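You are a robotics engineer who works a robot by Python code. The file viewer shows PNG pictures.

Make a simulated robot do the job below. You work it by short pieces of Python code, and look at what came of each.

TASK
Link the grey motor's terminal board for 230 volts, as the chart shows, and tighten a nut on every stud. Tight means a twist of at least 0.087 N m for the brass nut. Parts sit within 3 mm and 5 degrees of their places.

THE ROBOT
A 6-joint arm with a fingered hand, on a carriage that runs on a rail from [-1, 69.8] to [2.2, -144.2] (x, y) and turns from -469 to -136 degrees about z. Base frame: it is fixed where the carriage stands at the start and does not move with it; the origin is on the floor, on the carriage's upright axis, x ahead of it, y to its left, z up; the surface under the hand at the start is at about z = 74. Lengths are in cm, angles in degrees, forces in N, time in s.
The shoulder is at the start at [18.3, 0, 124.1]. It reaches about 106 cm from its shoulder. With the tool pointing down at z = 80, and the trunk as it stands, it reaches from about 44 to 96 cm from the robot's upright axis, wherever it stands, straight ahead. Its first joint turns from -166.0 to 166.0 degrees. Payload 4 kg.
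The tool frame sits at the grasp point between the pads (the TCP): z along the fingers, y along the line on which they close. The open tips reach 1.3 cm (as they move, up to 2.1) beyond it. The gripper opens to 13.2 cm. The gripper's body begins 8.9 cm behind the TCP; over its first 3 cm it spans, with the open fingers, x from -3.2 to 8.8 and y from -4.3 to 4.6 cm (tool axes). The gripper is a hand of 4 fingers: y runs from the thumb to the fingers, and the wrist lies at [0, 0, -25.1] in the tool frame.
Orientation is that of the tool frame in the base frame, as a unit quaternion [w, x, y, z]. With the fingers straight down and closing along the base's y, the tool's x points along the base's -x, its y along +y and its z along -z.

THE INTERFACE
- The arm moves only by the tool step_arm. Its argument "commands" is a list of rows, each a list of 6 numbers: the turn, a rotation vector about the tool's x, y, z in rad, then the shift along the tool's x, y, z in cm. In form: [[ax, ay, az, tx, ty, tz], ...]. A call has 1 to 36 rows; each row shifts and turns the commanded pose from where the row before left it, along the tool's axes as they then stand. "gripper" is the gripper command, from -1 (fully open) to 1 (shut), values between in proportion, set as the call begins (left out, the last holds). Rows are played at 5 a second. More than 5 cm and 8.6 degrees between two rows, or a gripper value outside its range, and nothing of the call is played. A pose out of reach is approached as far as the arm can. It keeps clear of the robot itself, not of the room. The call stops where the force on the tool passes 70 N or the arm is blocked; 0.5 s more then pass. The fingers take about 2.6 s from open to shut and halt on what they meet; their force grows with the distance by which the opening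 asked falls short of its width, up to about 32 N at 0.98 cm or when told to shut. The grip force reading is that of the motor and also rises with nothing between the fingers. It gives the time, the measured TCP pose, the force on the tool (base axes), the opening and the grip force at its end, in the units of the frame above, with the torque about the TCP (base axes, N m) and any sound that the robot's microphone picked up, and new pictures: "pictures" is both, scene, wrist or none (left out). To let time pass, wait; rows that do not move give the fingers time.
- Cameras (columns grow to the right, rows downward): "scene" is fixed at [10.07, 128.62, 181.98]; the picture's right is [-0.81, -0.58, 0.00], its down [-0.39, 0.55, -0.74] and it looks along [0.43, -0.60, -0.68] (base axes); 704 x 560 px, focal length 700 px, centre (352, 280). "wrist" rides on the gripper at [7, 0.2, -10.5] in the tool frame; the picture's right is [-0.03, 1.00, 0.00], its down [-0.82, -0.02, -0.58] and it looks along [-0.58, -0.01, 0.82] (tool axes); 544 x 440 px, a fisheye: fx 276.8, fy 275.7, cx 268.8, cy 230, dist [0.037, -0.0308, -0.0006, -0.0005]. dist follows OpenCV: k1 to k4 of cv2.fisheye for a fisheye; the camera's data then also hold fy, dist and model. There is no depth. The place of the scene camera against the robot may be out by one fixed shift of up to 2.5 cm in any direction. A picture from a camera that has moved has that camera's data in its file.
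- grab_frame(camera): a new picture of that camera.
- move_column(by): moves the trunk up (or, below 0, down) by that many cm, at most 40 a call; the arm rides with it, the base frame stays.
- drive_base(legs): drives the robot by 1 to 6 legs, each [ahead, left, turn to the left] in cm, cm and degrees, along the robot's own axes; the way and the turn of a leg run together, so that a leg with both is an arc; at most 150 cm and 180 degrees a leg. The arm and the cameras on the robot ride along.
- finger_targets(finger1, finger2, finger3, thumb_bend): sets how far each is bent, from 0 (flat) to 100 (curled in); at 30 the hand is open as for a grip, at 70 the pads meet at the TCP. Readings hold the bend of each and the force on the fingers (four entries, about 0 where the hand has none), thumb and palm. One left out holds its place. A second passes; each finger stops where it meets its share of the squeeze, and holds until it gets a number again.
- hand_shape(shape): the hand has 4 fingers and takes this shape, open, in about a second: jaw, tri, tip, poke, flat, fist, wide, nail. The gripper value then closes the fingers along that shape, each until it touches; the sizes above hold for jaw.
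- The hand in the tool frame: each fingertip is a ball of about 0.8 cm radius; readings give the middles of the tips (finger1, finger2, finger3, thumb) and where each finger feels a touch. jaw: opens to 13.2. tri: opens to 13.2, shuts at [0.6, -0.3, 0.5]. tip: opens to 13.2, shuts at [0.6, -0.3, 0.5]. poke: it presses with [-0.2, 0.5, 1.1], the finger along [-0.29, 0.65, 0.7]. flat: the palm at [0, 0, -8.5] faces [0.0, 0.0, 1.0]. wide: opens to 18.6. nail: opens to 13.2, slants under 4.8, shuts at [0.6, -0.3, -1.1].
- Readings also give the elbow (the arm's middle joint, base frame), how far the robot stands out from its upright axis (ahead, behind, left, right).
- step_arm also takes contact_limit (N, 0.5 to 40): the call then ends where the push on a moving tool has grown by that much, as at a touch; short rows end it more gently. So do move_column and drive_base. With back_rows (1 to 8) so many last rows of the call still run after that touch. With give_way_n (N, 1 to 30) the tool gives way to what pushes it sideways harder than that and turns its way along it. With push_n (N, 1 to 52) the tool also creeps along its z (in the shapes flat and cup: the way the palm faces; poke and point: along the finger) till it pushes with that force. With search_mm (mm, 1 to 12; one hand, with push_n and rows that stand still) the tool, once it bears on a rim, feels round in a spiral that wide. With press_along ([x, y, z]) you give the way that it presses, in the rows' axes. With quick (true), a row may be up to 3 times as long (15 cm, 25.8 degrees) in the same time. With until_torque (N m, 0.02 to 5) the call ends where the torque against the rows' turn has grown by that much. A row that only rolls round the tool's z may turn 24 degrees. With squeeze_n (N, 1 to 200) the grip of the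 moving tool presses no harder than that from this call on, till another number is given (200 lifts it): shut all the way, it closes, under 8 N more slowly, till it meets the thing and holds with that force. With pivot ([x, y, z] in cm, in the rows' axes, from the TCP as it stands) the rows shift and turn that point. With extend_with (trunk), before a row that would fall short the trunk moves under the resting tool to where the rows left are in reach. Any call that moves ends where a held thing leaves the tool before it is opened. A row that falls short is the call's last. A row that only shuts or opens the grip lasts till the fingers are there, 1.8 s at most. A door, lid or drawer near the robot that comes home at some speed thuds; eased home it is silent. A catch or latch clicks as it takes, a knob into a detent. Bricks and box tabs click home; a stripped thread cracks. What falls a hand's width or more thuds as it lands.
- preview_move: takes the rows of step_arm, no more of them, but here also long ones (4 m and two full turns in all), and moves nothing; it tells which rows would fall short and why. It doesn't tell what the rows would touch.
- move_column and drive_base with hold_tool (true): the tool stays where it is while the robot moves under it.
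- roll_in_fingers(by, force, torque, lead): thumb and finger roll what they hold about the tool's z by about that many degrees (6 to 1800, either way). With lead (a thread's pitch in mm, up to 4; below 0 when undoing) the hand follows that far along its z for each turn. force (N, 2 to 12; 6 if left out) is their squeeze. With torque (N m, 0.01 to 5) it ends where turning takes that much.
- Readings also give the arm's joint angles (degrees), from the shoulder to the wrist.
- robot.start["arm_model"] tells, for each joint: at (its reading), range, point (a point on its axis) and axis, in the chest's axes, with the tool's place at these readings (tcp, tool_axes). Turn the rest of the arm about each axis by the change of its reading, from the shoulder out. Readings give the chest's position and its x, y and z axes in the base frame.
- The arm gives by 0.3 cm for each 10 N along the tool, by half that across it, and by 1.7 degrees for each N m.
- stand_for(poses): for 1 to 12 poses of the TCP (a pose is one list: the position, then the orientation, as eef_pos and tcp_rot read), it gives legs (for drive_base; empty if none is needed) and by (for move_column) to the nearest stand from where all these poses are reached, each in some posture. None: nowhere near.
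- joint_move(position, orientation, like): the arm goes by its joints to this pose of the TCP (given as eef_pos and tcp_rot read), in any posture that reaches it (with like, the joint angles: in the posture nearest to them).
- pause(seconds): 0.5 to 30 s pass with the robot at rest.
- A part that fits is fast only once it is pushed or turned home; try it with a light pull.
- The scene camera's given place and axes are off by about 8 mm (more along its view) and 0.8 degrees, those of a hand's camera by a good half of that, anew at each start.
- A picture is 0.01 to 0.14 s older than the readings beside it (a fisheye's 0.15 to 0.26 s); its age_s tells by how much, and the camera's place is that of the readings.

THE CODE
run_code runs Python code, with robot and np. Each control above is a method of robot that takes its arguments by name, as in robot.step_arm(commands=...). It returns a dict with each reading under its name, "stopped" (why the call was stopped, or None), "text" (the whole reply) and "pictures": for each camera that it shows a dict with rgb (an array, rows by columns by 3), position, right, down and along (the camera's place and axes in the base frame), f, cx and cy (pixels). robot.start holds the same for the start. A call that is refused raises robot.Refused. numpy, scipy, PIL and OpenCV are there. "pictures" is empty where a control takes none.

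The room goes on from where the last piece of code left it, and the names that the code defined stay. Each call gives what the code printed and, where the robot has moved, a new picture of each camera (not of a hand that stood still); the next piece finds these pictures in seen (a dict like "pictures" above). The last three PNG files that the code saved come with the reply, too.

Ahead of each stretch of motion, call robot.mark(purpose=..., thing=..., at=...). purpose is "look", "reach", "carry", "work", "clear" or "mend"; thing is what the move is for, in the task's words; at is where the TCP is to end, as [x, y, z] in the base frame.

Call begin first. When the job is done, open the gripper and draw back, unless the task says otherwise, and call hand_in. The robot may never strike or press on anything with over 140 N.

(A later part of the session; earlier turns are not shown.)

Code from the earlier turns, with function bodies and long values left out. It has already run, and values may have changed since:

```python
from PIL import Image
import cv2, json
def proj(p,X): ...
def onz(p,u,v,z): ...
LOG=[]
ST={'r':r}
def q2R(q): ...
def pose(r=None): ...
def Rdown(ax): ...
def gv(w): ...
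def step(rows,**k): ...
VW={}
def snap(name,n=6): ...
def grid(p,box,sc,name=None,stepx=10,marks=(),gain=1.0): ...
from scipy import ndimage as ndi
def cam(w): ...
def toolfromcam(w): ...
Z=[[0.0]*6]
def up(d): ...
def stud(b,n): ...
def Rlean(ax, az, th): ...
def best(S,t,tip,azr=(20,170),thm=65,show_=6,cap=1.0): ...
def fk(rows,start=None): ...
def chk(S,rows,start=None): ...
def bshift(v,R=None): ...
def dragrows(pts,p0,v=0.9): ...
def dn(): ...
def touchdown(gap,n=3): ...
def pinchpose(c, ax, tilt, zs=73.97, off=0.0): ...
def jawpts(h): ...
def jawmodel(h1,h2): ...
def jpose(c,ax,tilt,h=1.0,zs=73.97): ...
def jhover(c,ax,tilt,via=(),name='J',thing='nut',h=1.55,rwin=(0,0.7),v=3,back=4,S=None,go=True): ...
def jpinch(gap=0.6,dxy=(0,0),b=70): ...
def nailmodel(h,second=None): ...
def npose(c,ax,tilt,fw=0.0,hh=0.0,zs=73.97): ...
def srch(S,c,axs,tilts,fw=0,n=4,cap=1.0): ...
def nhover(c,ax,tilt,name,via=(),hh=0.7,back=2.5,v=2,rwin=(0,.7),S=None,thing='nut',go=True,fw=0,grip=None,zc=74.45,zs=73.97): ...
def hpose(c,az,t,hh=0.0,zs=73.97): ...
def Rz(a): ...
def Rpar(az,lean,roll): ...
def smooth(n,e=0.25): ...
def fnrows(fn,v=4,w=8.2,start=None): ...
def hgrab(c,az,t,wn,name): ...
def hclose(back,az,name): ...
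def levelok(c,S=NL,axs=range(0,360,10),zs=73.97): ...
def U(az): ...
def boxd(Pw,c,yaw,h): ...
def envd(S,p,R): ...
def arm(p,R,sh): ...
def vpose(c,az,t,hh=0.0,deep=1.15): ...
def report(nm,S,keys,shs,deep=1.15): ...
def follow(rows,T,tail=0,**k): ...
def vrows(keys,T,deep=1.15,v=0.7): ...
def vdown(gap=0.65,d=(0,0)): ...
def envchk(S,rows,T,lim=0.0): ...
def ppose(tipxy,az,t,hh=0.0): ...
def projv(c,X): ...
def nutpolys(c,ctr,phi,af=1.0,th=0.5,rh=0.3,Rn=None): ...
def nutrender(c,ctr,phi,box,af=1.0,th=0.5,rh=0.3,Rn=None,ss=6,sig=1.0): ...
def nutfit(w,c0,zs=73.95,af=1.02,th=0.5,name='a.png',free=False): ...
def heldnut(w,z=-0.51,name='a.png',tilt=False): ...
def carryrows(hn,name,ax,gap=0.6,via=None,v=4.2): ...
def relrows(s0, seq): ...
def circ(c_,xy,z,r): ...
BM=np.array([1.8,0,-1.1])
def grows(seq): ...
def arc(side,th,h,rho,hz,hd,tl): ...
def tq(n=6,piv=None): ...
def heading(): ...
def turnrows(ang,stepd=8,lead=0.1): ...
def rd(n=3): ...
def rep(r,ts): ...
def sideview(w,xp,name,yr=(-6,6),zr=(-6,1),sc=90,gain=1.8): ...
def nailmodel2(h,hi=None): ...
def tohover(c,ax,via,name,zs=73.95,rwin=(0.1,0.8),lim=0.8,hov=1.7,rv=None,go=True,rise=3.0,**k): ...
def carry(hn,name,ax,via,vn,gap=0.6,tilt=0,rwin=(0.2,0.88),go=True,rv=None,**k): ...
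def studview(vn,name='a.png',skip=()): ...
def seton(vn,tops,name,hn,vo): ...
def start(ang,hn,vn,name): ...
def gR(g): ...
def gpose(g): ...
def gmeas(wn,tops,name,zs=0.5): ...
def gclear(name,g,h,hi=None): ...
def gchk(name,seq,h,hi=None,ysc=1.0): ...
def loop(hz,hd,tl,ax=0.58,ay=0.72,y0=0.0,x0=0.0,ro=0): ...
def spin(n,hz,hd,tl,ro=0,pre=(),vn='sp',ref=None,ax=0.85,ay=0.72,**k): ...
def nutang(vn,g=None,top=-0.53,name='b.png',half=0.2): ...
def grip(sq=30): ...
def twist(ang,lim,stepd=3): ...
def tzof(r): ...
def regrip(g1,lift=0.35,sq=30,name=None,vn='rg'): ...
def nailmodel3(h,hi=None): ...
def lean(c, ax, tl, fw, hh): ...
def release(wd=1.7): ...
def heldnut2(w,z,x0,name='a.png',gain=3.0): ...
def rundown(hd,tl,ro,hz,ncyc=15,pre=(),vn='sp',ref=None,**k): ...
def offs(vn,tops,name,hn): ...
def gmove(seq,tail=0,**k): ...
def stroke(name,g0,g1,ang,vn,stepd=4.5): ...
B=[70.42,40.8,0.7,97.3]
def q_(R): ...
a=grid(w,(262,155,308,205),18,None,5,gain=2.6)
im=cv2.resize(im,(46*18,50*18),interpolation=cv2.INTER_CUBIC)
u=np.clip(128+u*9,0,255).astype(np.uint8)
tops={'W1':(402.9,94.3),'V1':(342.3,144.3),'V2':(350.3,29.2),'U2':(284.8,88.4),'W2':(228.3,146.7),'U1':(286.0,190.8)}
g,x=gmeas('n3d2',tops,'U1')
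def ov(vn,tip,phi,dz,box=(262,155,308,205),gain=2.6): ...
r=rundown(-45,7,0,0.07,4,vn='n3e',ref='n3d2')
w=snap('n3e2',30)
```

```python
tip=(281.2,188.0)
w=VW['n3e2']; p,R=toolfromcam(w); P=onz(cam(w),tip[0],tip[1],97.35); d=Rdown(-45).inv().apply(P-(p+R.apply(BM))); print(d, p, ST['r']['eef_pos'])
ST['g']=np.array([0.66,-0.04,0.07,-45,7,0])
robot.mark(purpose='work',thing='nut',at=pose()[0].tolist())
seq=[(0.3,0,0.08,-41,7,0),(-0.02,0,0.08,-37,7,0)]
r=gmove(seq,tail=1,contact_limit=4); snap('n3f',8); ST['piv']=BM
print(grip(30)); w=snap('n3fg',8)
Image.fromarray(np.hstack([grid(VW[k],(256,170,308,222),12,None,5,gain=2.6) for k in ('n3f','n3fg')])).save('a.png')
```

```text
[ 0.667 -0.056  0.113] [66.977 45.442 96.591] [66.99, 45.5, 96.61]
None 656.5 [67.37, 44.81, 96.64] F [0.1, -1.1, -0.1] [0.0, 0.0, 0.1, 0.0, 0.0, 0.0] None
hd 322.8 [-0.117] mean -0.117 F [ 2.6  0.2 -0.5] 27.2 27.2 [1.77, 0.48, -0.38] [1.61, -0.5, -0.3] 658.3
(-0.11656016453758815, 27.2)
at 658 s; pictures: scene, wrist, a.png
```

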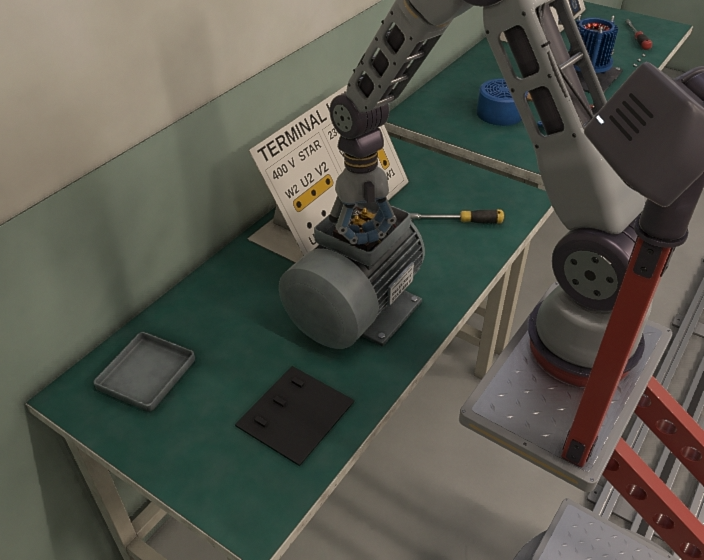

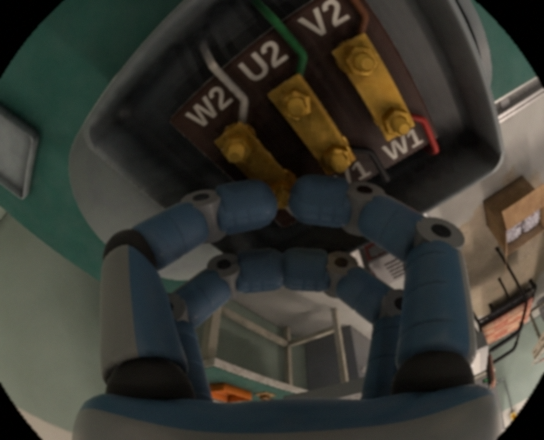

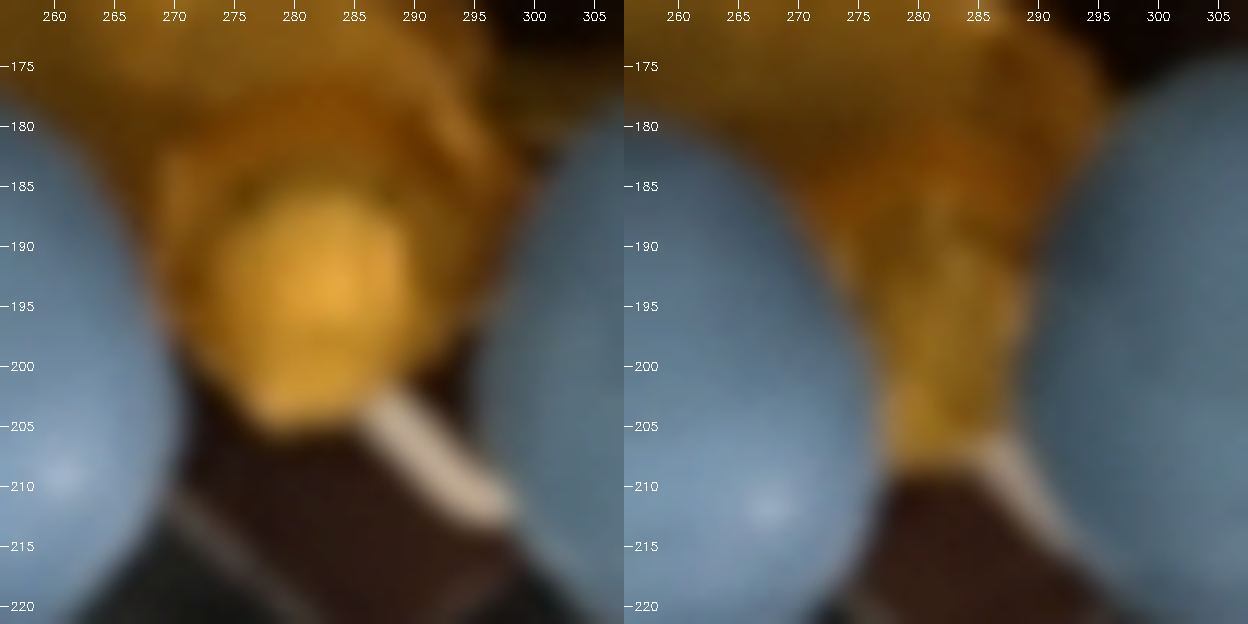

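```python
r,ts=twist(31,None,4.5); w=snap('n3g',10)
Image.fromarray(np.hstack([grid(VW[k],(256,170,308,222),12,None,5,gain=2.6) for k in ('n3fg','n3g')])).save('a.png')
```

```text
None turned 30.1 pivot [ 1.69 -0.01 -0.35]
hd 292.7 [0.229 0.161 0.245] mean 0.211 F [-2.4 -2.  -5.5] 27.5 32.1 [1.68, 0.49, -0.31] [2.09, -0.6, -0.32] 661.6
at 662 s; pictures: scene, wrist, a.png
```

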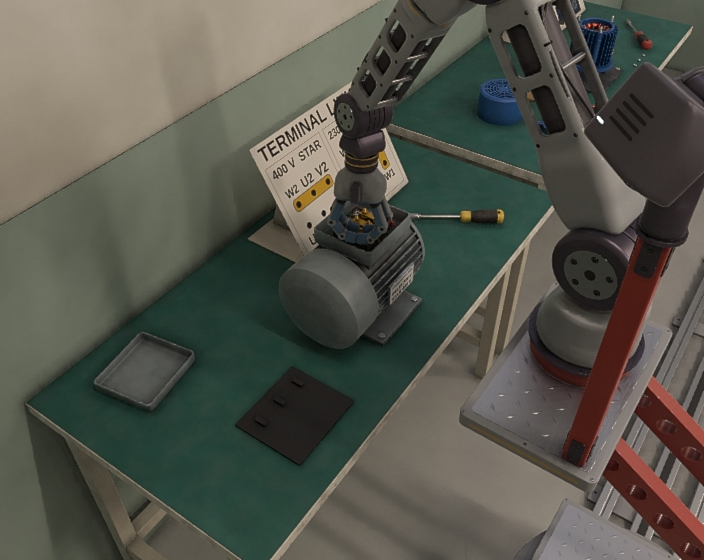

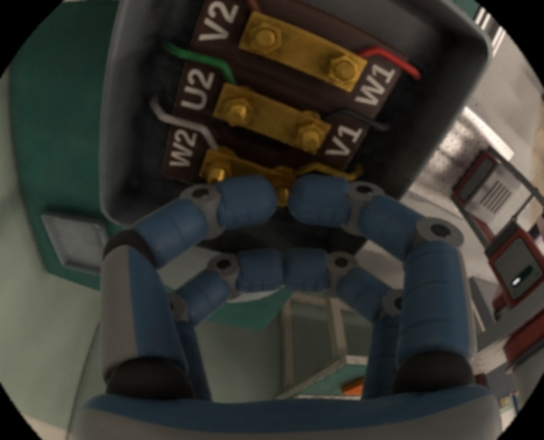

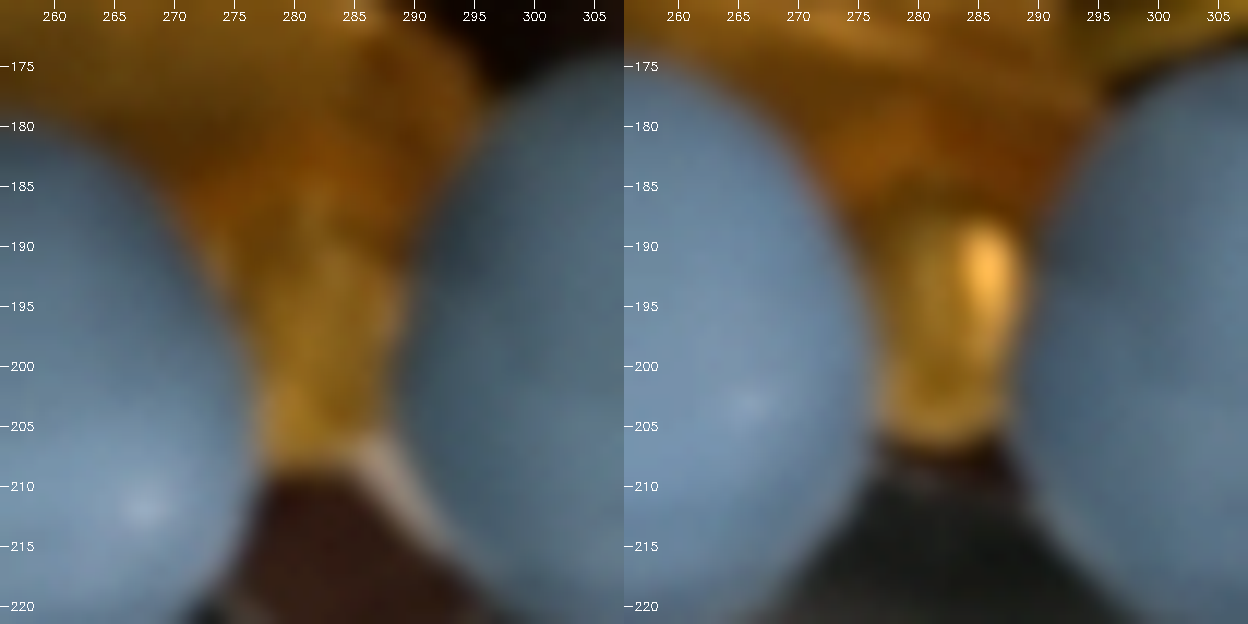

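```python
RR=[step(Z) for i in range(6)]
print(np.round([tzof(r) for r in RR],3))
print(np.mean([r['touch'][0] for r in RR],0),np.mean([r['touch'][3] for r in RR],0),np.mean([r['finger forces'] for r in RR],0))
R=pose()[1]; F=np.mean([r['wrist_force'] for r in RR],0); Tq=np.mean([r['wrist_torque'] for r in RR],0); print(F,Tq,R.inv().apply(F),R.inv().apply(Tq))
print([r['touch'][3] for r in RR]); print(RR[-1]['text'])
w=snap('n3g2',20); grid(w,(185,135,325,235),8,'b.png',10,gain=2.0); studview('n3g2')
for k in ['n6e','n6eg','n5m','n5n','n2j','n4m']:
    r=VW[k]['r']; print(k,r['wrist_force'],r['wrist_torque'],r['finger forces'],r.get('touch'))
```

```text
[0.247 0.254 0.225 0.181 0.242 0.262]
[ 1.698  0.475 -0.302] [ 2.103 -0.605 -0.338] [27.6    0.     0.05   0.017 32.083  0.083]
[0.783 3.133 5.633] [-0.083 -0.058  0.273] [-3.249 -1.939 -5.277] [-0.012  0.099 -0.274]
[[2.09, -0.61, -0.39], [2.1, -0.54, -0.32], [2.09, -0.59, -0.28], [2.08, -0.63, -0.32], [2.09, -0.66, -0.36], [2.17, -0.6, -0.36]]
clock: 665.8
eef_pos: [68.13, 45.34, 96.65]
tcp_rot: [-0.034, 0.831, -0.553, -0.05]
wrist_force: [0.5, 2.6, 6.0]
mean force: [0.99, 3.29, 5.34]
wrist_torque: [-0.08, -0.09, 0.3]
grip_width: 0.01
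finger_force: 29.7
shape: nail
bend: [74.0, 77.0, 77.0, 59.0]
finger forces: [27.5, 0.0, 0.1, 0.0, 32.0, 0.0]
fingertips: [[1.77, 0.99, -1.01], [-1.8, 0.5, -1.25], [-1.82, -0.42, -1.28], [1.95, -0.97, -0.97]]
touch: [[1.73, 0.53, -0.26], -, -, [2.17, -0.6, -0.36]]
joint angles: [6.9, 29.1, 0.0, 120.7, 10.8, 34.0, 141.2]
elbow: [47.29, 45.46, 152.2]
joints allow a turn about the tool's z of: [30.0, -310.0]
trunk travel left (down, up): [-48.6, 14.3]
robot x, y, heading: [-0.55, 48.22, -0.0]
stands out: [76.1, 30.0, 44.8, 215.5]
chest position: [23.2, 48.21, 117.03]
chest axes: [[1.0, 0.0001, 0.0001], [-0.0001, 1.0, -0.0001], [-0.0001, 0.0001, 1.0]]
{'W1': [343.4, 70.4], 'V1': [307.8, 141.3], 'U1': [278.3, 200.3], 'V2': [260.5, 36.6], 'U2': [231.9, 114.9], 'W2': [211.4, 180.1]}
n6e [0.0, 1.3, 2.3] [0.09, -0.03, 0.2] [27.0, 0.0, 0.0, 0.0, 28.7, 0.0] [[1.64, 0.5, -0.28], None, None, [1.95, -0.45, -0.22]]
n6eg [0.2, 0.6, 1.9] [0.05, 0.01, 0.03] [27.0, 0.0, 0.1, 0.0, 26.9, 0.0] [[1.72, 0.51, -0.29], None, None, [2.1, -0.48, -0.34]]
n5m [0.2, 0.1, 2.9] [0.05, -0.01, 0.0] [29.2, 0.0, 0.1, 0.0, 28.7, 0.1] [[1.77, 0.55, -0.36], None, None, [1.95, -0.52, -0.28]]
n5n [-0.2, 2.5, -0.1] [0.05, 0.02, 0.06] [27.3, 0.0, 0.0, 0.0, 29.1, 0.0] [[1.81, 0.6, -0.31], None, None, [2.2, -0.56, -0.35]]
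n2j [1.5, -3.8, -0.4] [-0.01, 0.0, 0.17] [27.1, 0.0, 0.1, 0.0, 26.8, 0.1] [[1.82, 0.49, -0.29], None, None, [2.22, -0.49, -0.32]]
n4m [-1.4, -1.2, 3.6] [-0.02, 0.1, 0.14] [25.6, 0.1, 0.0, 0.1, 27.4, 0.0] [[1.8, 0.37, -0.37], None, None, [2.07, -0.59, -0.22]]
at 666 s; pictures: scene, wrist, b.png, a.png
```

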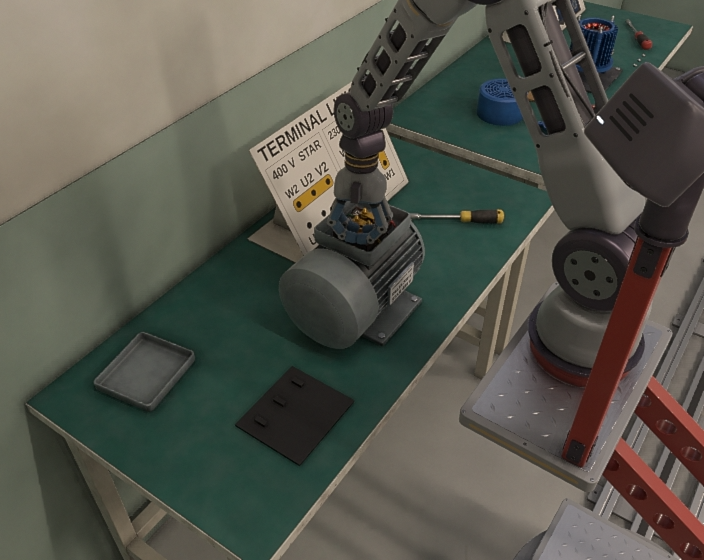

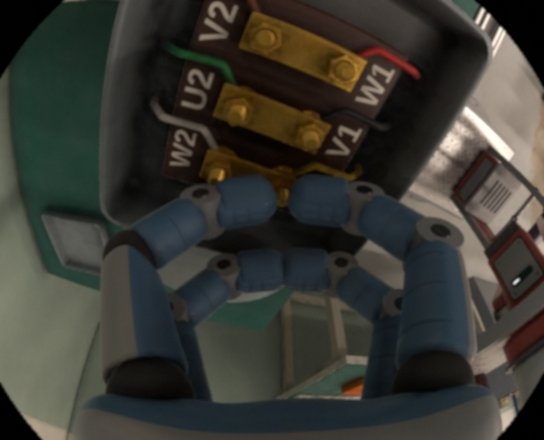

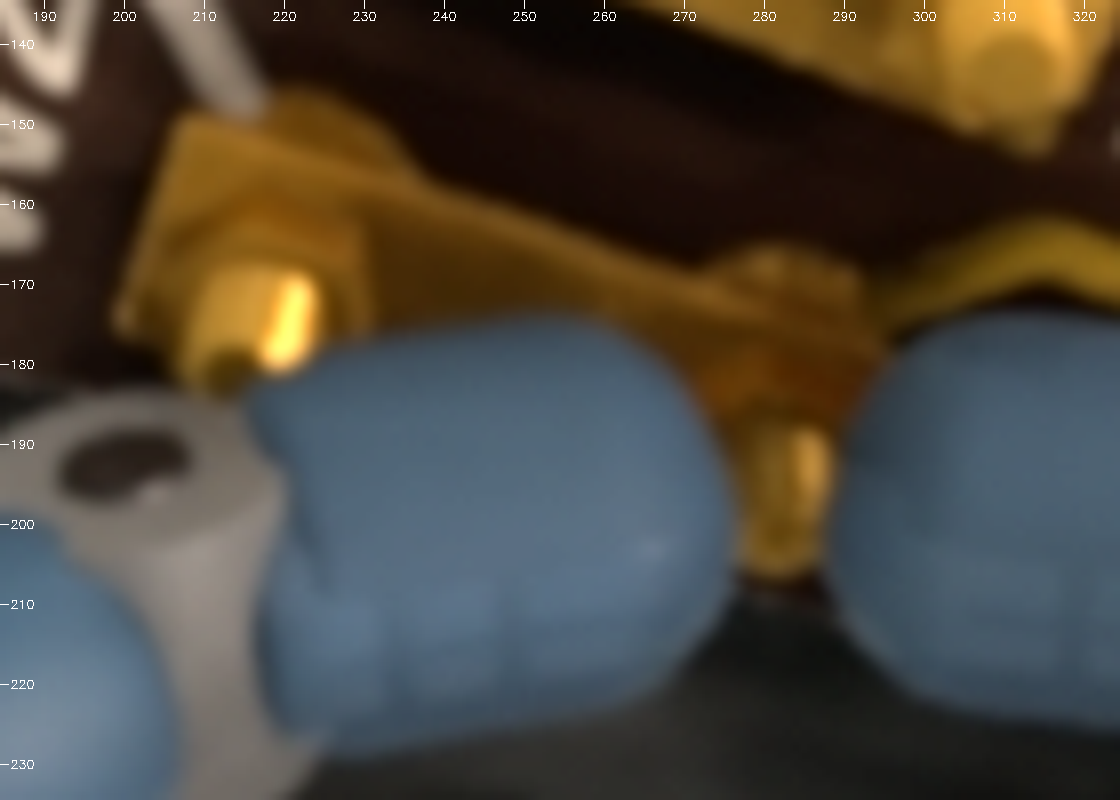

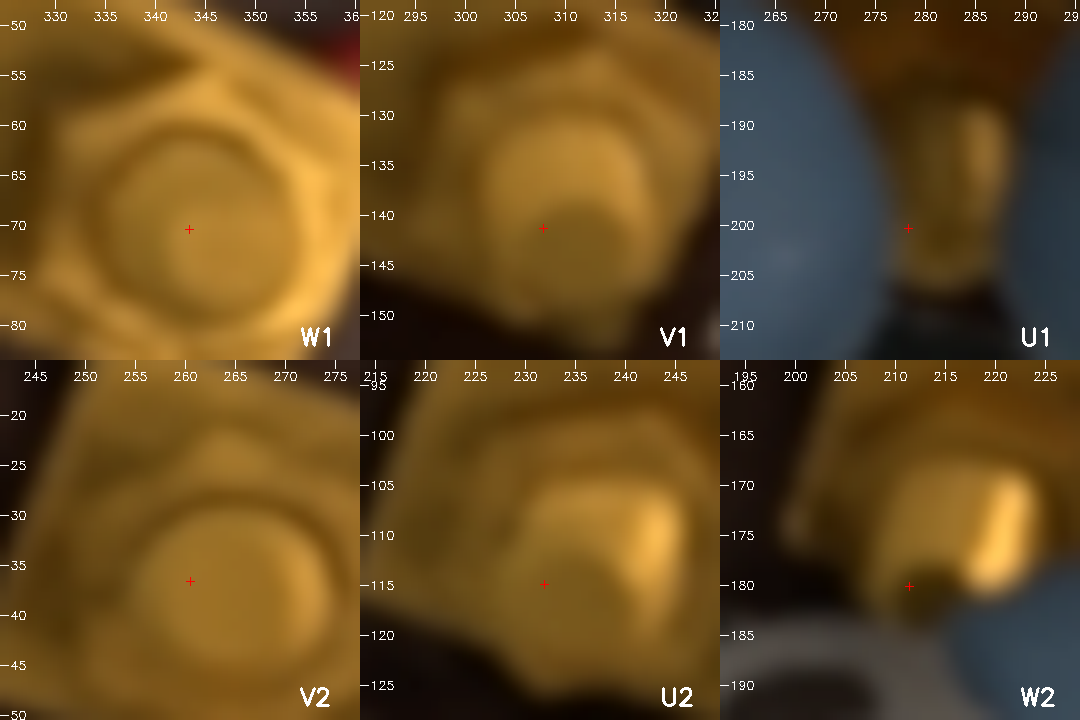

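```python
for hz in (0.08,0.18,0.4,0.8): print(hz,gclear('U1',(0,0,hz,-67,7,0),1.28))
robot.mark(purpose='clear',thing='nut',at=(pose()[0]+[0,0,3]).tolist())
r=step(Z+[up(0.15),up(0.45),up(0.9),up(1.5)],gripper=gv(1.0)); print(r['stopped'],r['wrist_force'],r['finger forces'],r['clock'],r.get('sound')); ST['piv']=BM
w=snap('n3out',30); grid(w,(170,10,390,220),5,'b.png',20,gain=1.7); studview('n3out')
```

```text
0.08 {'pinch+': (0.98, 'wall'), 'pinch-': (0.07, 'W2'), 'idle+': (0.63, 'wall'), 'idle-': (0.24, 'wall')}
0.18 {'pinch+': (1.04, 'wall'), 'pinch-': (0.11, 'W2'), 'idle+': (0.72, 'wall'), 'idle-': (0.34, 'wall')}
0.4 {'pinch+': (1.18, 'wall'), 'pinch-': (0.24, 'W2'), 'idle+': (0.94, 'wall'), 'idle-': (0.55, 'wall')}
0.8 {'pinch+': (1.46, 'wall'), 'pinch-': (0.52, 'W2'), 'idle+': (1.29, 'wall'), 'idle-': (0.95, 'wall')}
None [0.6, -0.2, -0.9] [0.0, 0.0, 0.0, 0.0, 0.0, 0.1] 668.5 None
{'W1': [326.5, 58.0], 'V1': [300.2, 114.9], 'U1': [277.4, 165.6], 'V2': [261.9, 33.2], 'U2': [239.7, 93.9], 'W2': [222.1, 148.4]}
at 668 s; pictures: scene, wrist, b.png, a.png
```

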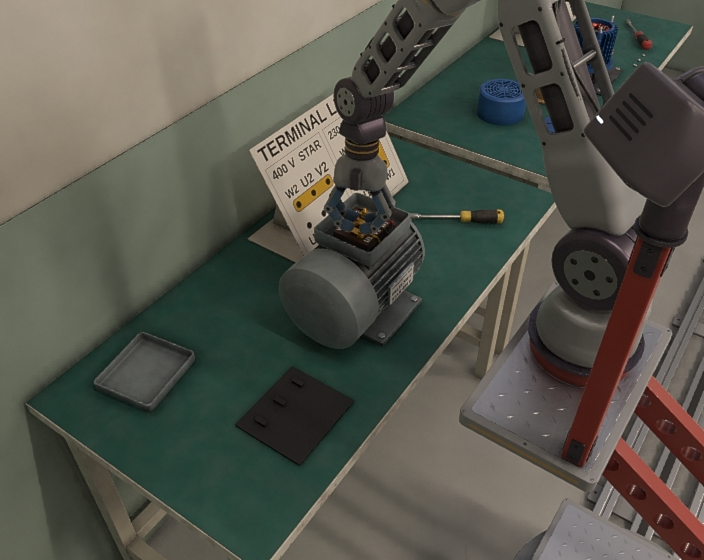

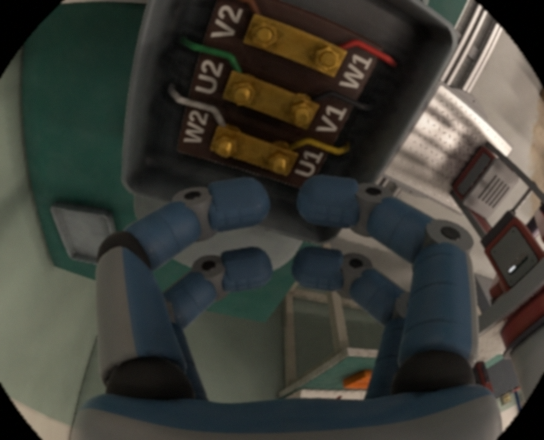

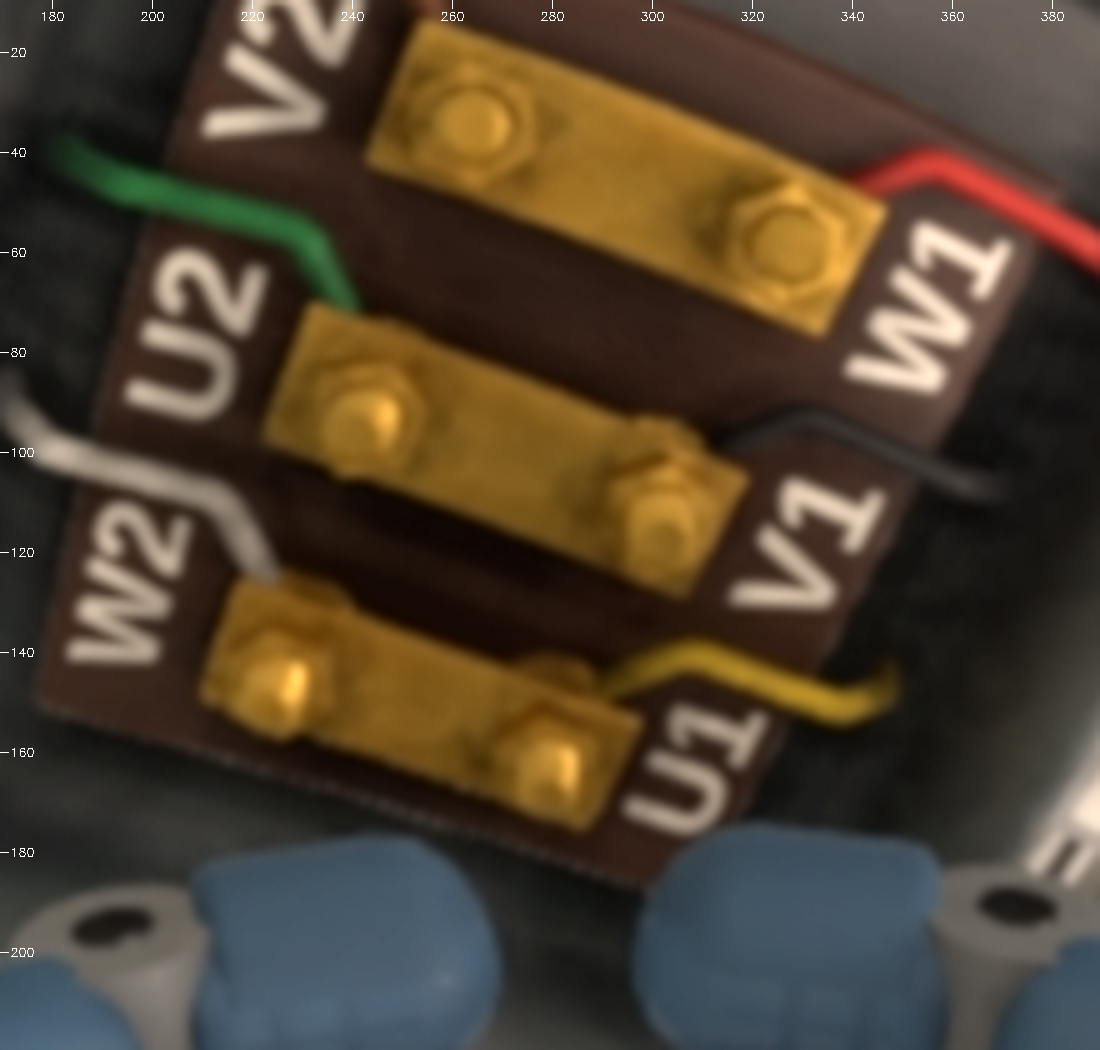

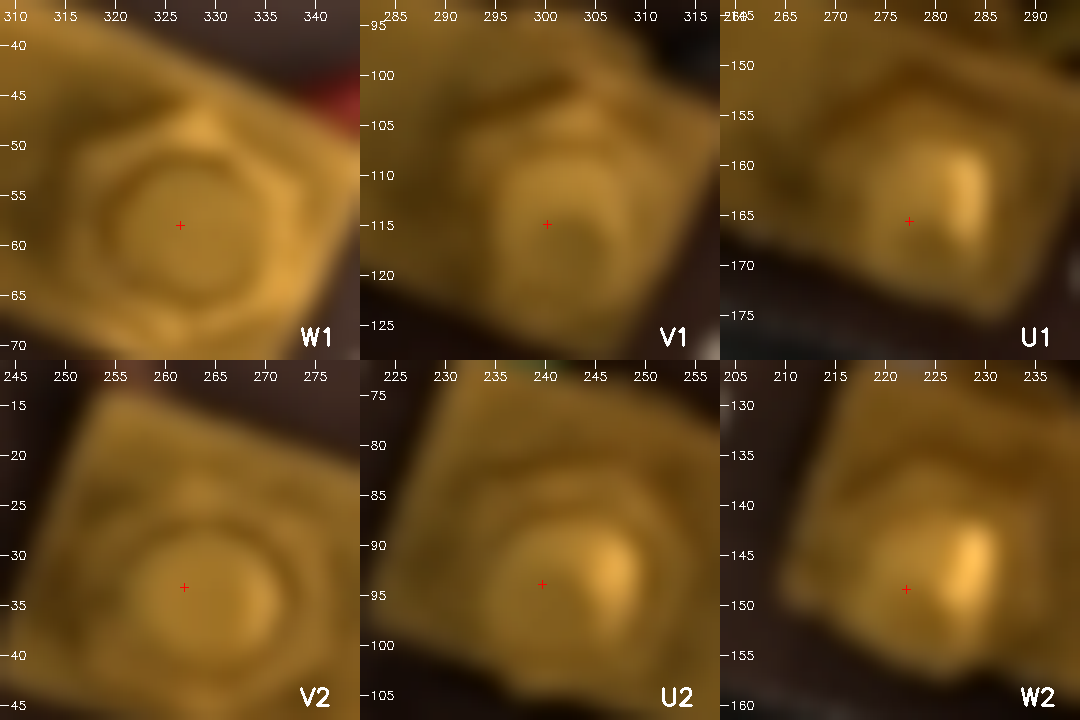

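```python
print([k for k in VW if 'out' in k or k.startswith('n1')])
def rect(vn,name,s=1.0,n=220,z=96.83):
    w=VW[vn]; c_=cam(w); P=stud(B,name); g=np.linspace(-s,s,n)
    gs=np.linspace(-s,s,12); uv=np.array([[proj(c_,[P[0]-a,P[1]-b,z]) for b in gs] for a in gs],np.float32)
    from scipy.interpolate import RectBivariateSpline as RB
    mx=RB(gs,gs,uv[...,0])(g,g).astype(np.float32); my=RB(gs,gs,uv[...,1])(g,g).astype(np.float32)
    im=cv2.remap(w['rgb'].astype(np.float32),mx,my,cv2.INTER_CUBIC).mean(2); u=im/ndi.gaussian_filter(im,30)
    u=np.clip(128+(u-1)*520,0,255).astype(np.uint8); u=np.dstack([u]*3).copy(); cv2.putText(u,name+' '+vn,(4,16),0,0.5,(255,255,0),1); return u
names=['W2','U2','V2','V1','W1','U1']
keys=[k for k in ['n4out','n2out','n5out','n6out','n3b2','n3out'] if k in VW]
Image.fromarray(np.vstack([np.hstack([rect(k,n) for n in names]) for k in keys])).save('a.png')
# torque history while gripping hard
out=[]
for r in LOG:
    ff=r.get('finger forces')
    if ff and min(ff[0],ff[4])>15 and r['eef_pos'][2]>95 and r.get('touch') and r['touch'][0] and r['touch'][3]:
        R=q2R(r['tcp_rot']); t=r['touch']; pv=np.array([(t[0][0]+t[3][0])/2,(t[0][1]+t[3][1])/2,-0.35]); F=np.array(r.get('mean force') or r['wrist_force'])
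        P=np.array(r['eef_pos'])+R.apply(pv); nm=min(names,key=lambda n:np.linalg.norm(stud(B,n)-P[:2])); ey=R.apply([0,1,0]); hd=(np.degrees(np.arctan2(ey[1],ey[0]))+90)%360
        out.append((nm,r['clock'],round(hd),round(r['wrist_torque'][2]-np.cross(R.apply(pv)/100,F)[2],2),round(ff[0]),round(ff[4])))
for n in names: print(n,[(o[1],o[2],o[3],o[4],o[5]) for o in out if o[0]==n],'\n')
```

```text
['n1h', 'n1hp', 'n1hc', 'n1hl', 'n1a', 'n1b', 'n1c', 'n1d', 'n1e', 'n1f', 'n1g', 'n1i', 'n1j', 'n1k', 'n1l', 'n1m', 'n1n', 'n1o', 'n1p', 'n1q', 'n1r', 'n1s', 'n1t', 'n1u', 'n1v', 'n1w', 'n1x', 'n1y', 'n1z', 'n1A', 'n1B', 'n1C', 'n1D', 'n1E', 'n1F', 'n1out', 'n4out', 'n2out', 'n5out', 'n6out', 'n3out']
W2 [(294.9, 201, np.float64(0.02), 18, 23), (302.9, 249, np.float64(0.07), 17, 18), (307.7, 203, np.float64(0.07), 22, 24), (321.4, 207, np.float64(0.08), 21, 24), (324.4, 225, np.float64(0.0), 21, 21), (327.7, 217, np.float64(0.1), 20, 22), (330.6, 215, np.float64(0.05), 20, 22), (330.8, 215, np.float64(0.06), 20, 22), (331.1, 215, np.float64(0.06), 20, 22), (331.4, 215, np.float64(0.04), 20, 22), (331.7, 215, np.float64(0.03), 20, 22), (332.0, 215, np.float64(0.05), 20, 22), (332.3, 215, np.float64(0.05), 20, 22), (332.6, 215, np.float64(0.04), 20, 22), (332.9, 215, np.float64(0.05), 20, 22), (333.8, 228, np.float64(0.06), 25, 29), (334.1, 228, np.float64(0.05), 25, 29), (334.4, 228, np.float64(0.06), 26, 29), (334.9, 227, np.float64(0.12), 27, 30), (335.5, 226, np.float64(0.06), 26, 30), (336.2, 226, np.float64(0.01), 27, 30), (336.9, 225, np.float64(0.08), 28, 29), (337.6, 225, np.float64(0.08), 29, 29), (338.3, 225, np.float64(0.08), 29, 29), (339.0, 222, np.float64(0.14), 27, 30), (339.7, 222, np.float64(0.13), 28, 30), (340.4, 222, np.float64(0.1), 28, 30)] 

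U2 [(388.6, 152, np.float64(0.04), 25, 25), (389.1, 152, np.float64(0.07), 25, 25), (394.6, 113, np.float64(0.05), 26, 26), (395.3, 113, np.float64(0.05), 26, 26), (396.0, 113, np.float64(0.04), 26, 26), (396.7, 110, np.float64(0.09), 26, 25), (397.4, 110, np.float64(0.07), 26, 25), (398.1, 110, np.float64(0.09), 26, 25), (398.8, 108, np.float64(0.05), 26, 25), (399.5, 108, np.float64(0.13), 26, 25), (400.2, 108, np.float64(0.07), 26, 25), (400.9, 106, np.float64(0.07), 27, 25), (401.6, 106, np.float64(0.07), 27, 25), (402.3, 106, np.float64(0.08), 26, 26), (406.8, 157, np.float64(0.07), 26, 27), (407.3, 157, np.float64(0.09), 26, 26), (409.1, 135, np.float64(0.16), 26, 28), (409.3, 135, np.float64(0.13), 26, 28), (409.6, 135, np.float64(0.13), 26, 27)] 

V2 [(459.0, 158, np.float64(0.04), 27, 25), (459.5, 158, np.float64(-0.01), 27, 25), (461.0, 148, np.float64(0.04), 26, 26), (461.7, 148, np.float64(0.01), 26, 27), (462.4, 148, np.float64(0.03), 26, 27), (464.4, 112, np.float64(0.21), 27, 27), (464.7, 112, np.float64(0.15), 27, 27), (465.0, 112, np.float64(0.18), 27, 27), (465.6, 114, np.float64(0.07), 27, 26), (465.9, 114, np.float64(0.07), 27, 26), (466.2, 114, np.float64(0.12), 27, 26)] 

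V1 [(519.2, 41, np.float64(0.06), 26, 27), (519.7, 41, np.float64(0.01), 26, 27), (521.1, 22, np.float64(0.02), 25, 30), (521.3, 22, np.float64(-0.01), 25, 30), (521.6, 22, np.float64(0.04), 25, 30), (527.2, 68, np.float64(0.0), 20, 21), (528.0, 68, np.float64(0.04), 25, 26), (529.7, 39, np.float64(0.07), 26, 28), (530.0, 39, np.float64(0.11), 26, 28), (530.3, 39, np.float64(0.07), 26, 28), (533.5, 37, np.float64(0.01), 27, 26), (534.0, 37, np.float64(-0.01), 27, 27), (535.2, 23, np.float64(0.06), 27, 26), (535.5, 23, np.float64(0.04), 28, 25), (535.8, 23, np.float64(0.1), 28, 25), (540.0, 71, np.float64(0.1), 27, 28), (540.5, 71, np.float64(0.12), 27, 28), (542.2, 46, np.float64(0.01), 29, 29), (542.5, 46, np.float64(0.03), 29, 29), (542.8, 46, np.float64(0.0), 29, 29), (543.3, 45, np.float64(0.1), 30, 28), (543.5, 44, np.float64(0.03), 30, 28), (543.8, 44, np.float64(0.06), 30, 28), (544.3, 43, np.float64(0.12), 30, 28), (544.5, 43, np.float64(0.09), 30, 28), (545.0, 43, np.float64(0.07), 30, 28), (545.7, 40, np.float64(0.19), 28, 29), (546.1, 40, np.float64(-0.0), 27, 29), (546.3, 40, np.float64(0.04), 27, 29)] 

W1 [(597.2, 68, np.float64(-0.02), 27, 27), (597.7, 68, np.float64(0.03), 27, 27), (599.9, 29, np.float64(0.16), 27, 29), (600.1, 29, np.float64(0.16), 27, 29), (600.8, 29, np.float64(0.17), 27, 29)] 

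U1 [(657.8, 323, np.float64(-0.16), 27, 27), (658.3, 323, np.float64(-0.12), 27, 27), (660.2, 293, np.float64(0.22), 28, 32), (660.9, 293, np.float64(0.16), 28, 32), (661.6, 293, np.float64(0.24), 28, 32), (662.3, 293, np.float64(0.24), 28, 32), (663.0, 293, np.float64(0.25), 28, 32), (663.7, 293, np.float64(0.22), 28, 32), (664.4, 293, np.float64(0.17), 28, 32), (665.1, 293, np.float64(0.24), 28, 32), (665.8, 293, np.float64(0.26), 28, 32)]
at 668 s; pictures: a.png
```

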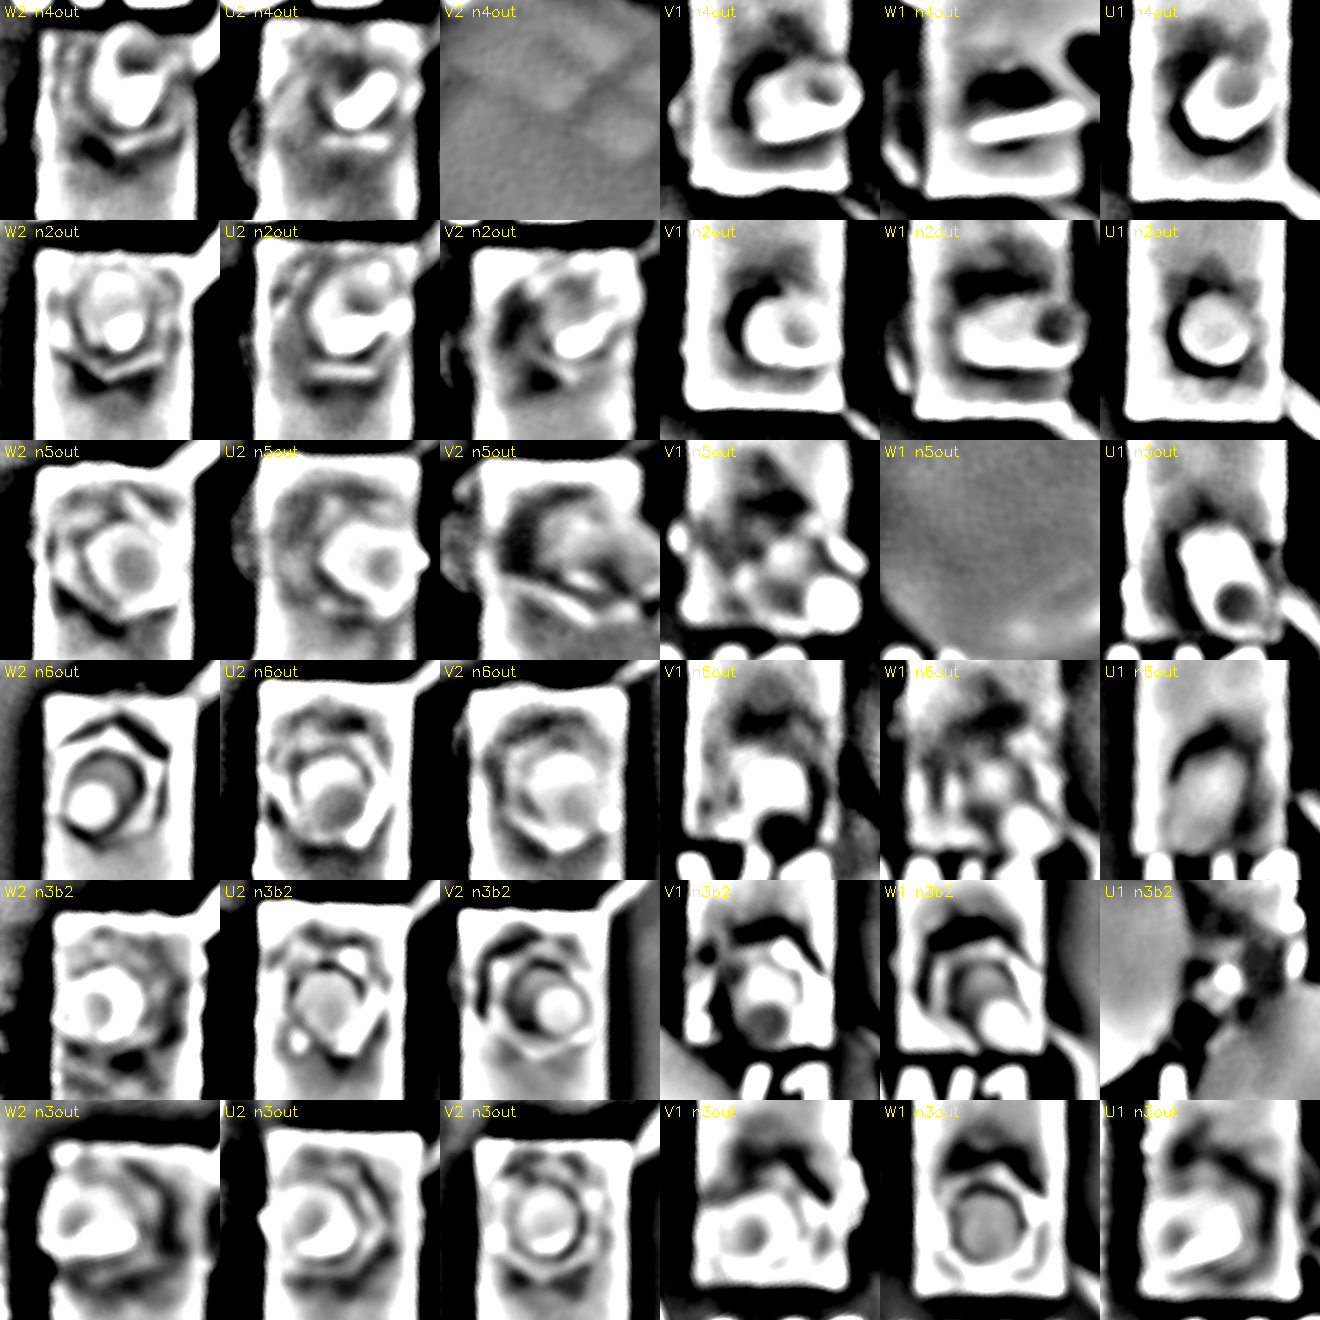

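```python
from scipy.interpolate import RectBivariateSpline as RB
def rect2(vn,name,s=0.95,n=230,z=96.83,k=330,col=False):
    w=VW[vn]; c_=cam(w); P=stud(B,name); g=np.linspace(-s,s,n)
    gs=np.linspace(-s,s,8); uv=np.array([[proj(c_,[P[0]-a,P[1]-b,z]) for b in gs] for a in gs],np.float32)
    mx=RB(gs,gs,uv[...,0])(g,g).astype(np.float32); my=RB(gs,gs,uv[...,1])(g,g).astype(np.float32)
    I=w['rgb'].astype(np.float32); I=I+1.0*(I-cv2.GaussianBlur(I,(0,0),1.5))
    im=cv2.remap(I,mx,my,cv2.INTER_CUBIC); m=np.median(im[n//4:3*n//4,n//4:3*n//4,0])
    u=np.clip((im/m-0.35)*230,0,255).astype(np.uint8).copy(); cv2.putText(u,name+' '+vn,(4,16),0,0.5,(255,255,255),1); return u
ks=list(VW); i0=ks.index('n4out'); ks=[k for k in ks[i0:] if toolfromcam(VW[k])[0][2]>95 and k not in('n3a','n3b','n3d','n3e','n3g')]
print(ks,len(ks))
def sheet(ks,name,fn,nc=7,**k):
    ims=[rect2(a,name,**k) for a in ks]; ims+=[ims[0]*0]*((-len(ims))%nc)
    Image.fromarray(np.vstack([np.hstack(ims[i:i+nc]) for i in range(0,len(ims),nc)])).save(fn)
sheet(ks,'U2','a.png')
```

```text
['n4out', 'n2a', 'n2b', 'n2d', 'n2e', 'n2f', 'n2g', 'n2i', 'n2j', 'n2out', 'n5a', 'n5b', 'n5c', 'n5d', 'n5e', 'n5f', 'n5g', 'n5i', 'n5j', 'n5ko', 'n5kg', 'n5k', 'n5lg', 'n5l', 'n5mo', 'n5mg', 'n5m', 'n5n', 'n5out', 'n6a', 'n6b', 'n6c', 'n6d', 'n6eg', 'n6e', 'n6out', 'n3a2', 'n3b2', 'n3c', 'n3d2', 'n3e2', 'n3f', 'n3fg', 'n3g2', 'n3out'] 45
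at 668 s; pictures: a.png
```

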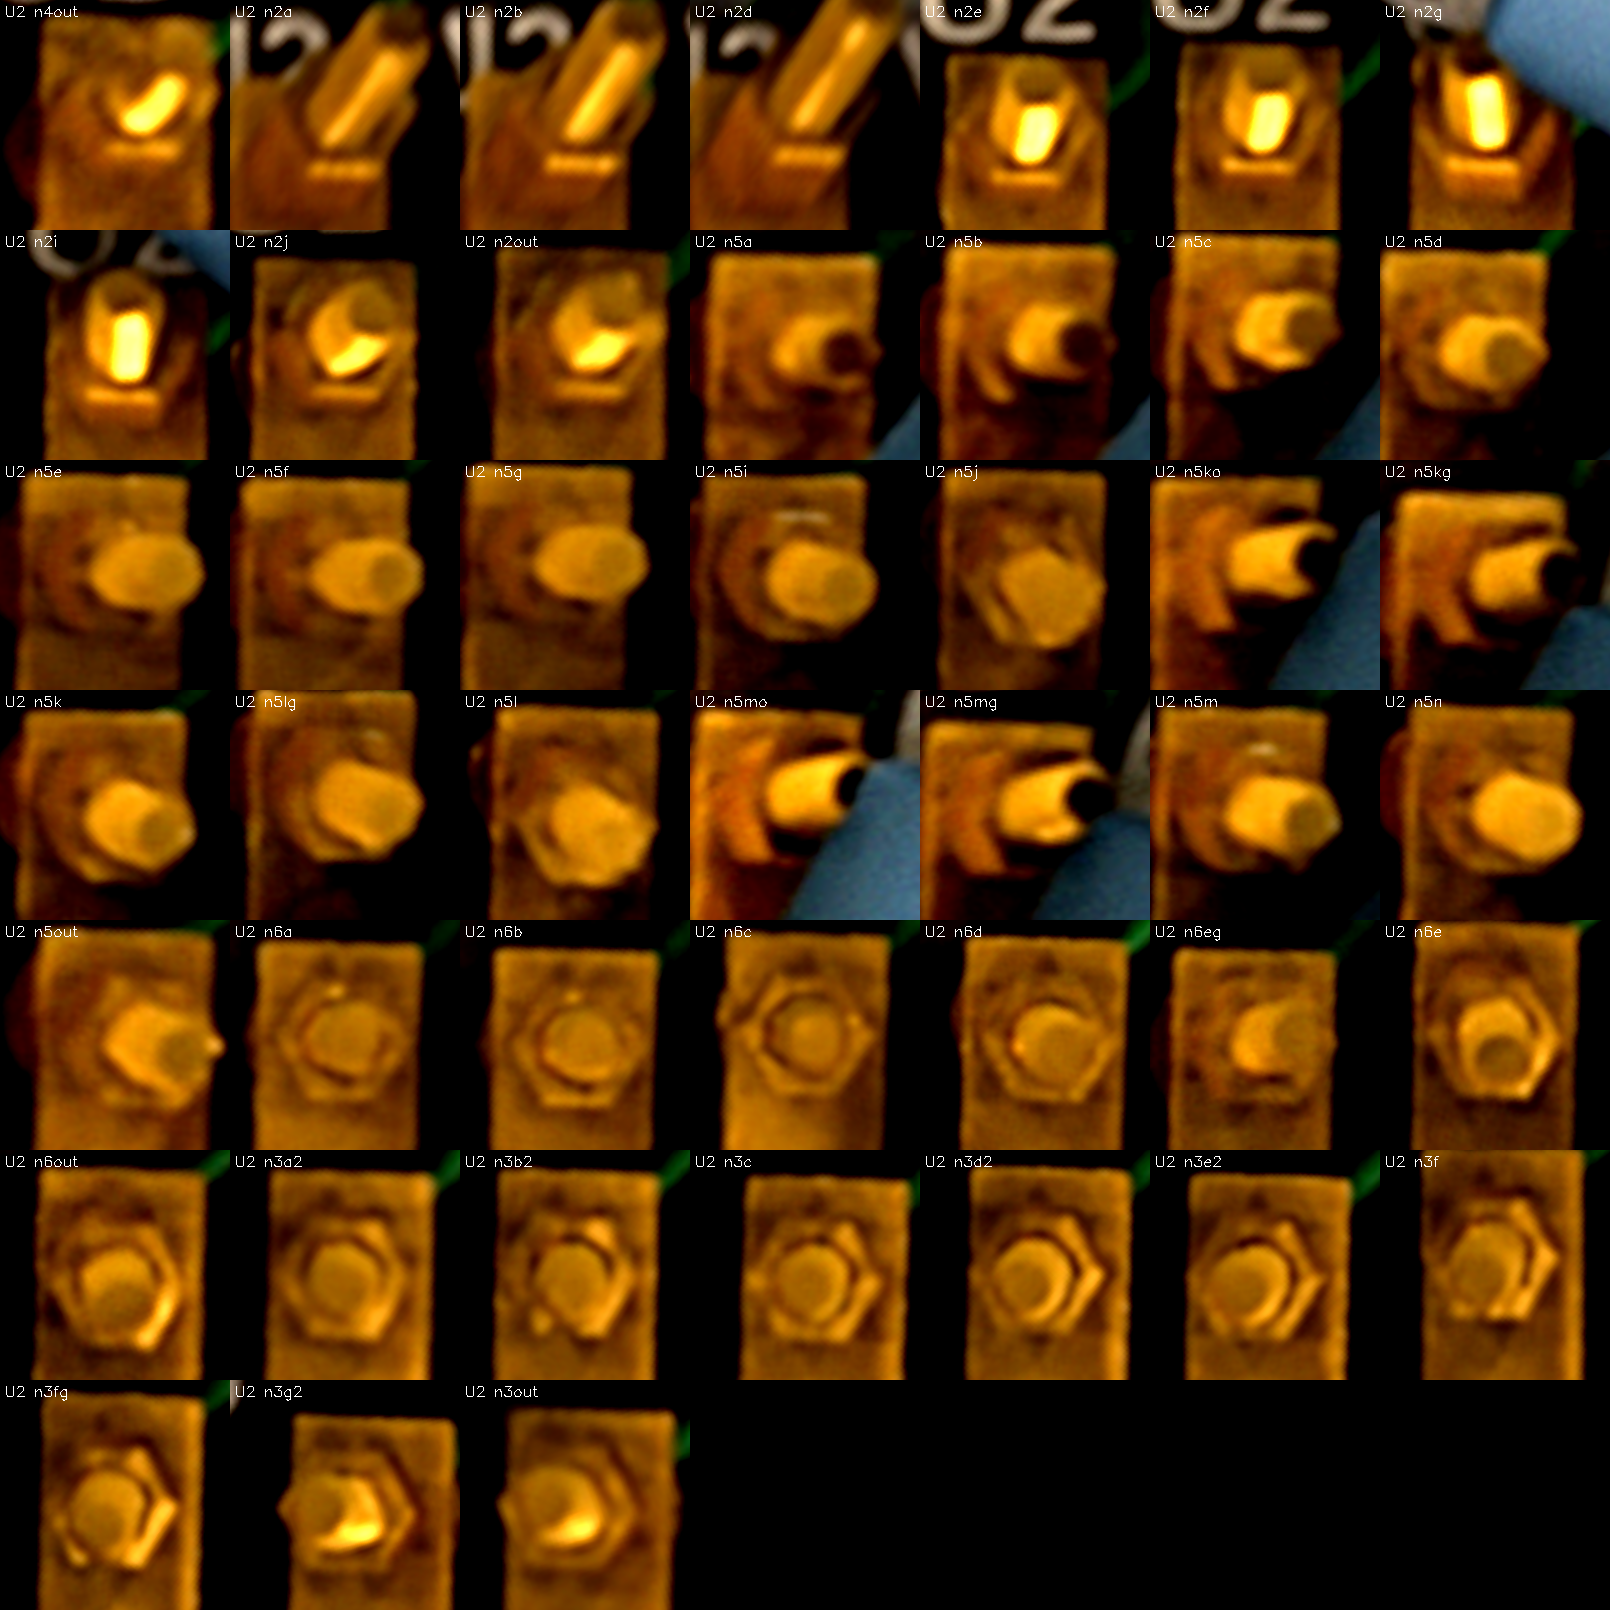

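```python
k5=ks[ks.index('n5e'):]
sheet(k5,'V1','a.png')
sheet(['n1D','n1E','n1F','n1out']+ks[::2],'W2','b.png')
sheet(['n3c','n3d2','n3e2','n3f','n3fg','n3g2','n3out'],'U1','c.png')
for k in k5[:16]:
    r=VW[k]['r']; R=q2R(r['tcp_rot']); ey=R.apply([0,1,0]); print(k,r['clock'],round((np.degrees(np.arctan2(ey[1],ey[0]))+90)%360),r['finger forces'],r.get('touch'))
```

```text
n5e 494.1 45 [0.1, 0.0, 0.0, 0.0, 0.0, 0.0] None
n5f 513.2 45 [0.1, 0.1, 0.0, 0.1, 0.0, 0.0] None
n5g 516.9 45 [0.0, 0.0, 0.0, 0.1, 0.1, 0.0] None
n5i 519.7 41 [25.7, 0.0, 0.1, 0.0, 26.8, 0.0] [[1.91, 0.6, -0.33], None, None, [1.93, -0.4, -0.35]]
n5j 521.6 22 [25.2, 0.0, 0.0, 0.1, 29.7, 0.0] [[1.84, 0.42, -0.29], None, None, [1.99, -0.51, -0.27]]
n5ko 524.7 68 [0.0, 0.1, 0.0, 0.0, 0.1, 0.1] None
n5kg 528.0 68 [24.9, 0.1, 0.1, 0.0, 25.8, 0.0] [[1.83, 0.11, -0.51], None, None, [1.91, -0.52, -0.16]]
n5k 530.3 39 [26.4, 0.0, 0.0, 0.0, 27.7, 0.0] [[1.83, 0.08, -0.48], None, None, [1.94, -0.59, -0.22]]
n5lg 534.0 37 [26.8, 0.0, 0.1, 0.0, 26.6, 0.1] [[1.71, 0.5, -0.28], None, None, [1.89, -0.47, -0.26]]
n5l 535.8 23 [27.7, 0.0, 0.0, 0.0, 25.4, 0.1] [[1.66, 0.5, -0.2], None, None, [2.0, -0.53, -0.3]]
n5mo 538.9 70 [0.0, 0.1, 0.0, 0.1, 0.0, 0.1] None
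n5mg 540.5 71 [27.4, 0.0, 0.1, 0.0, 28.4, 0.1] [[1.75, 0.57, -0.32], None, None, [2.3, -0.49, -0.46]]
n5m 542.8 46 [29.2, 0.0, 0.1, 0.0, 28.7, 0.1] [[1.77, 0.55, -0.36], None, None, [1.95, -0.52, -0.28]]
n5n 546.3 40 [27.3, 0.0, 0.0, 0.0, 29.1, 0.0] [[1.81, 0.6, -0.31], None, None, [2.2, -0.56, -0.35]]
n5out 548.5 40 [0.0, 0.1, 0.0, 0.1, 0.0, 0.0] None
n6a 562.1 57 [3.8, 0.1, 0.0, 0.1, 3.9, 0.0] [[1.96, 0.5, -0.45], None, None, [2.02, -0.5, -0.44]]
at 668 s; pictures: a.png, b.png, c.png
```

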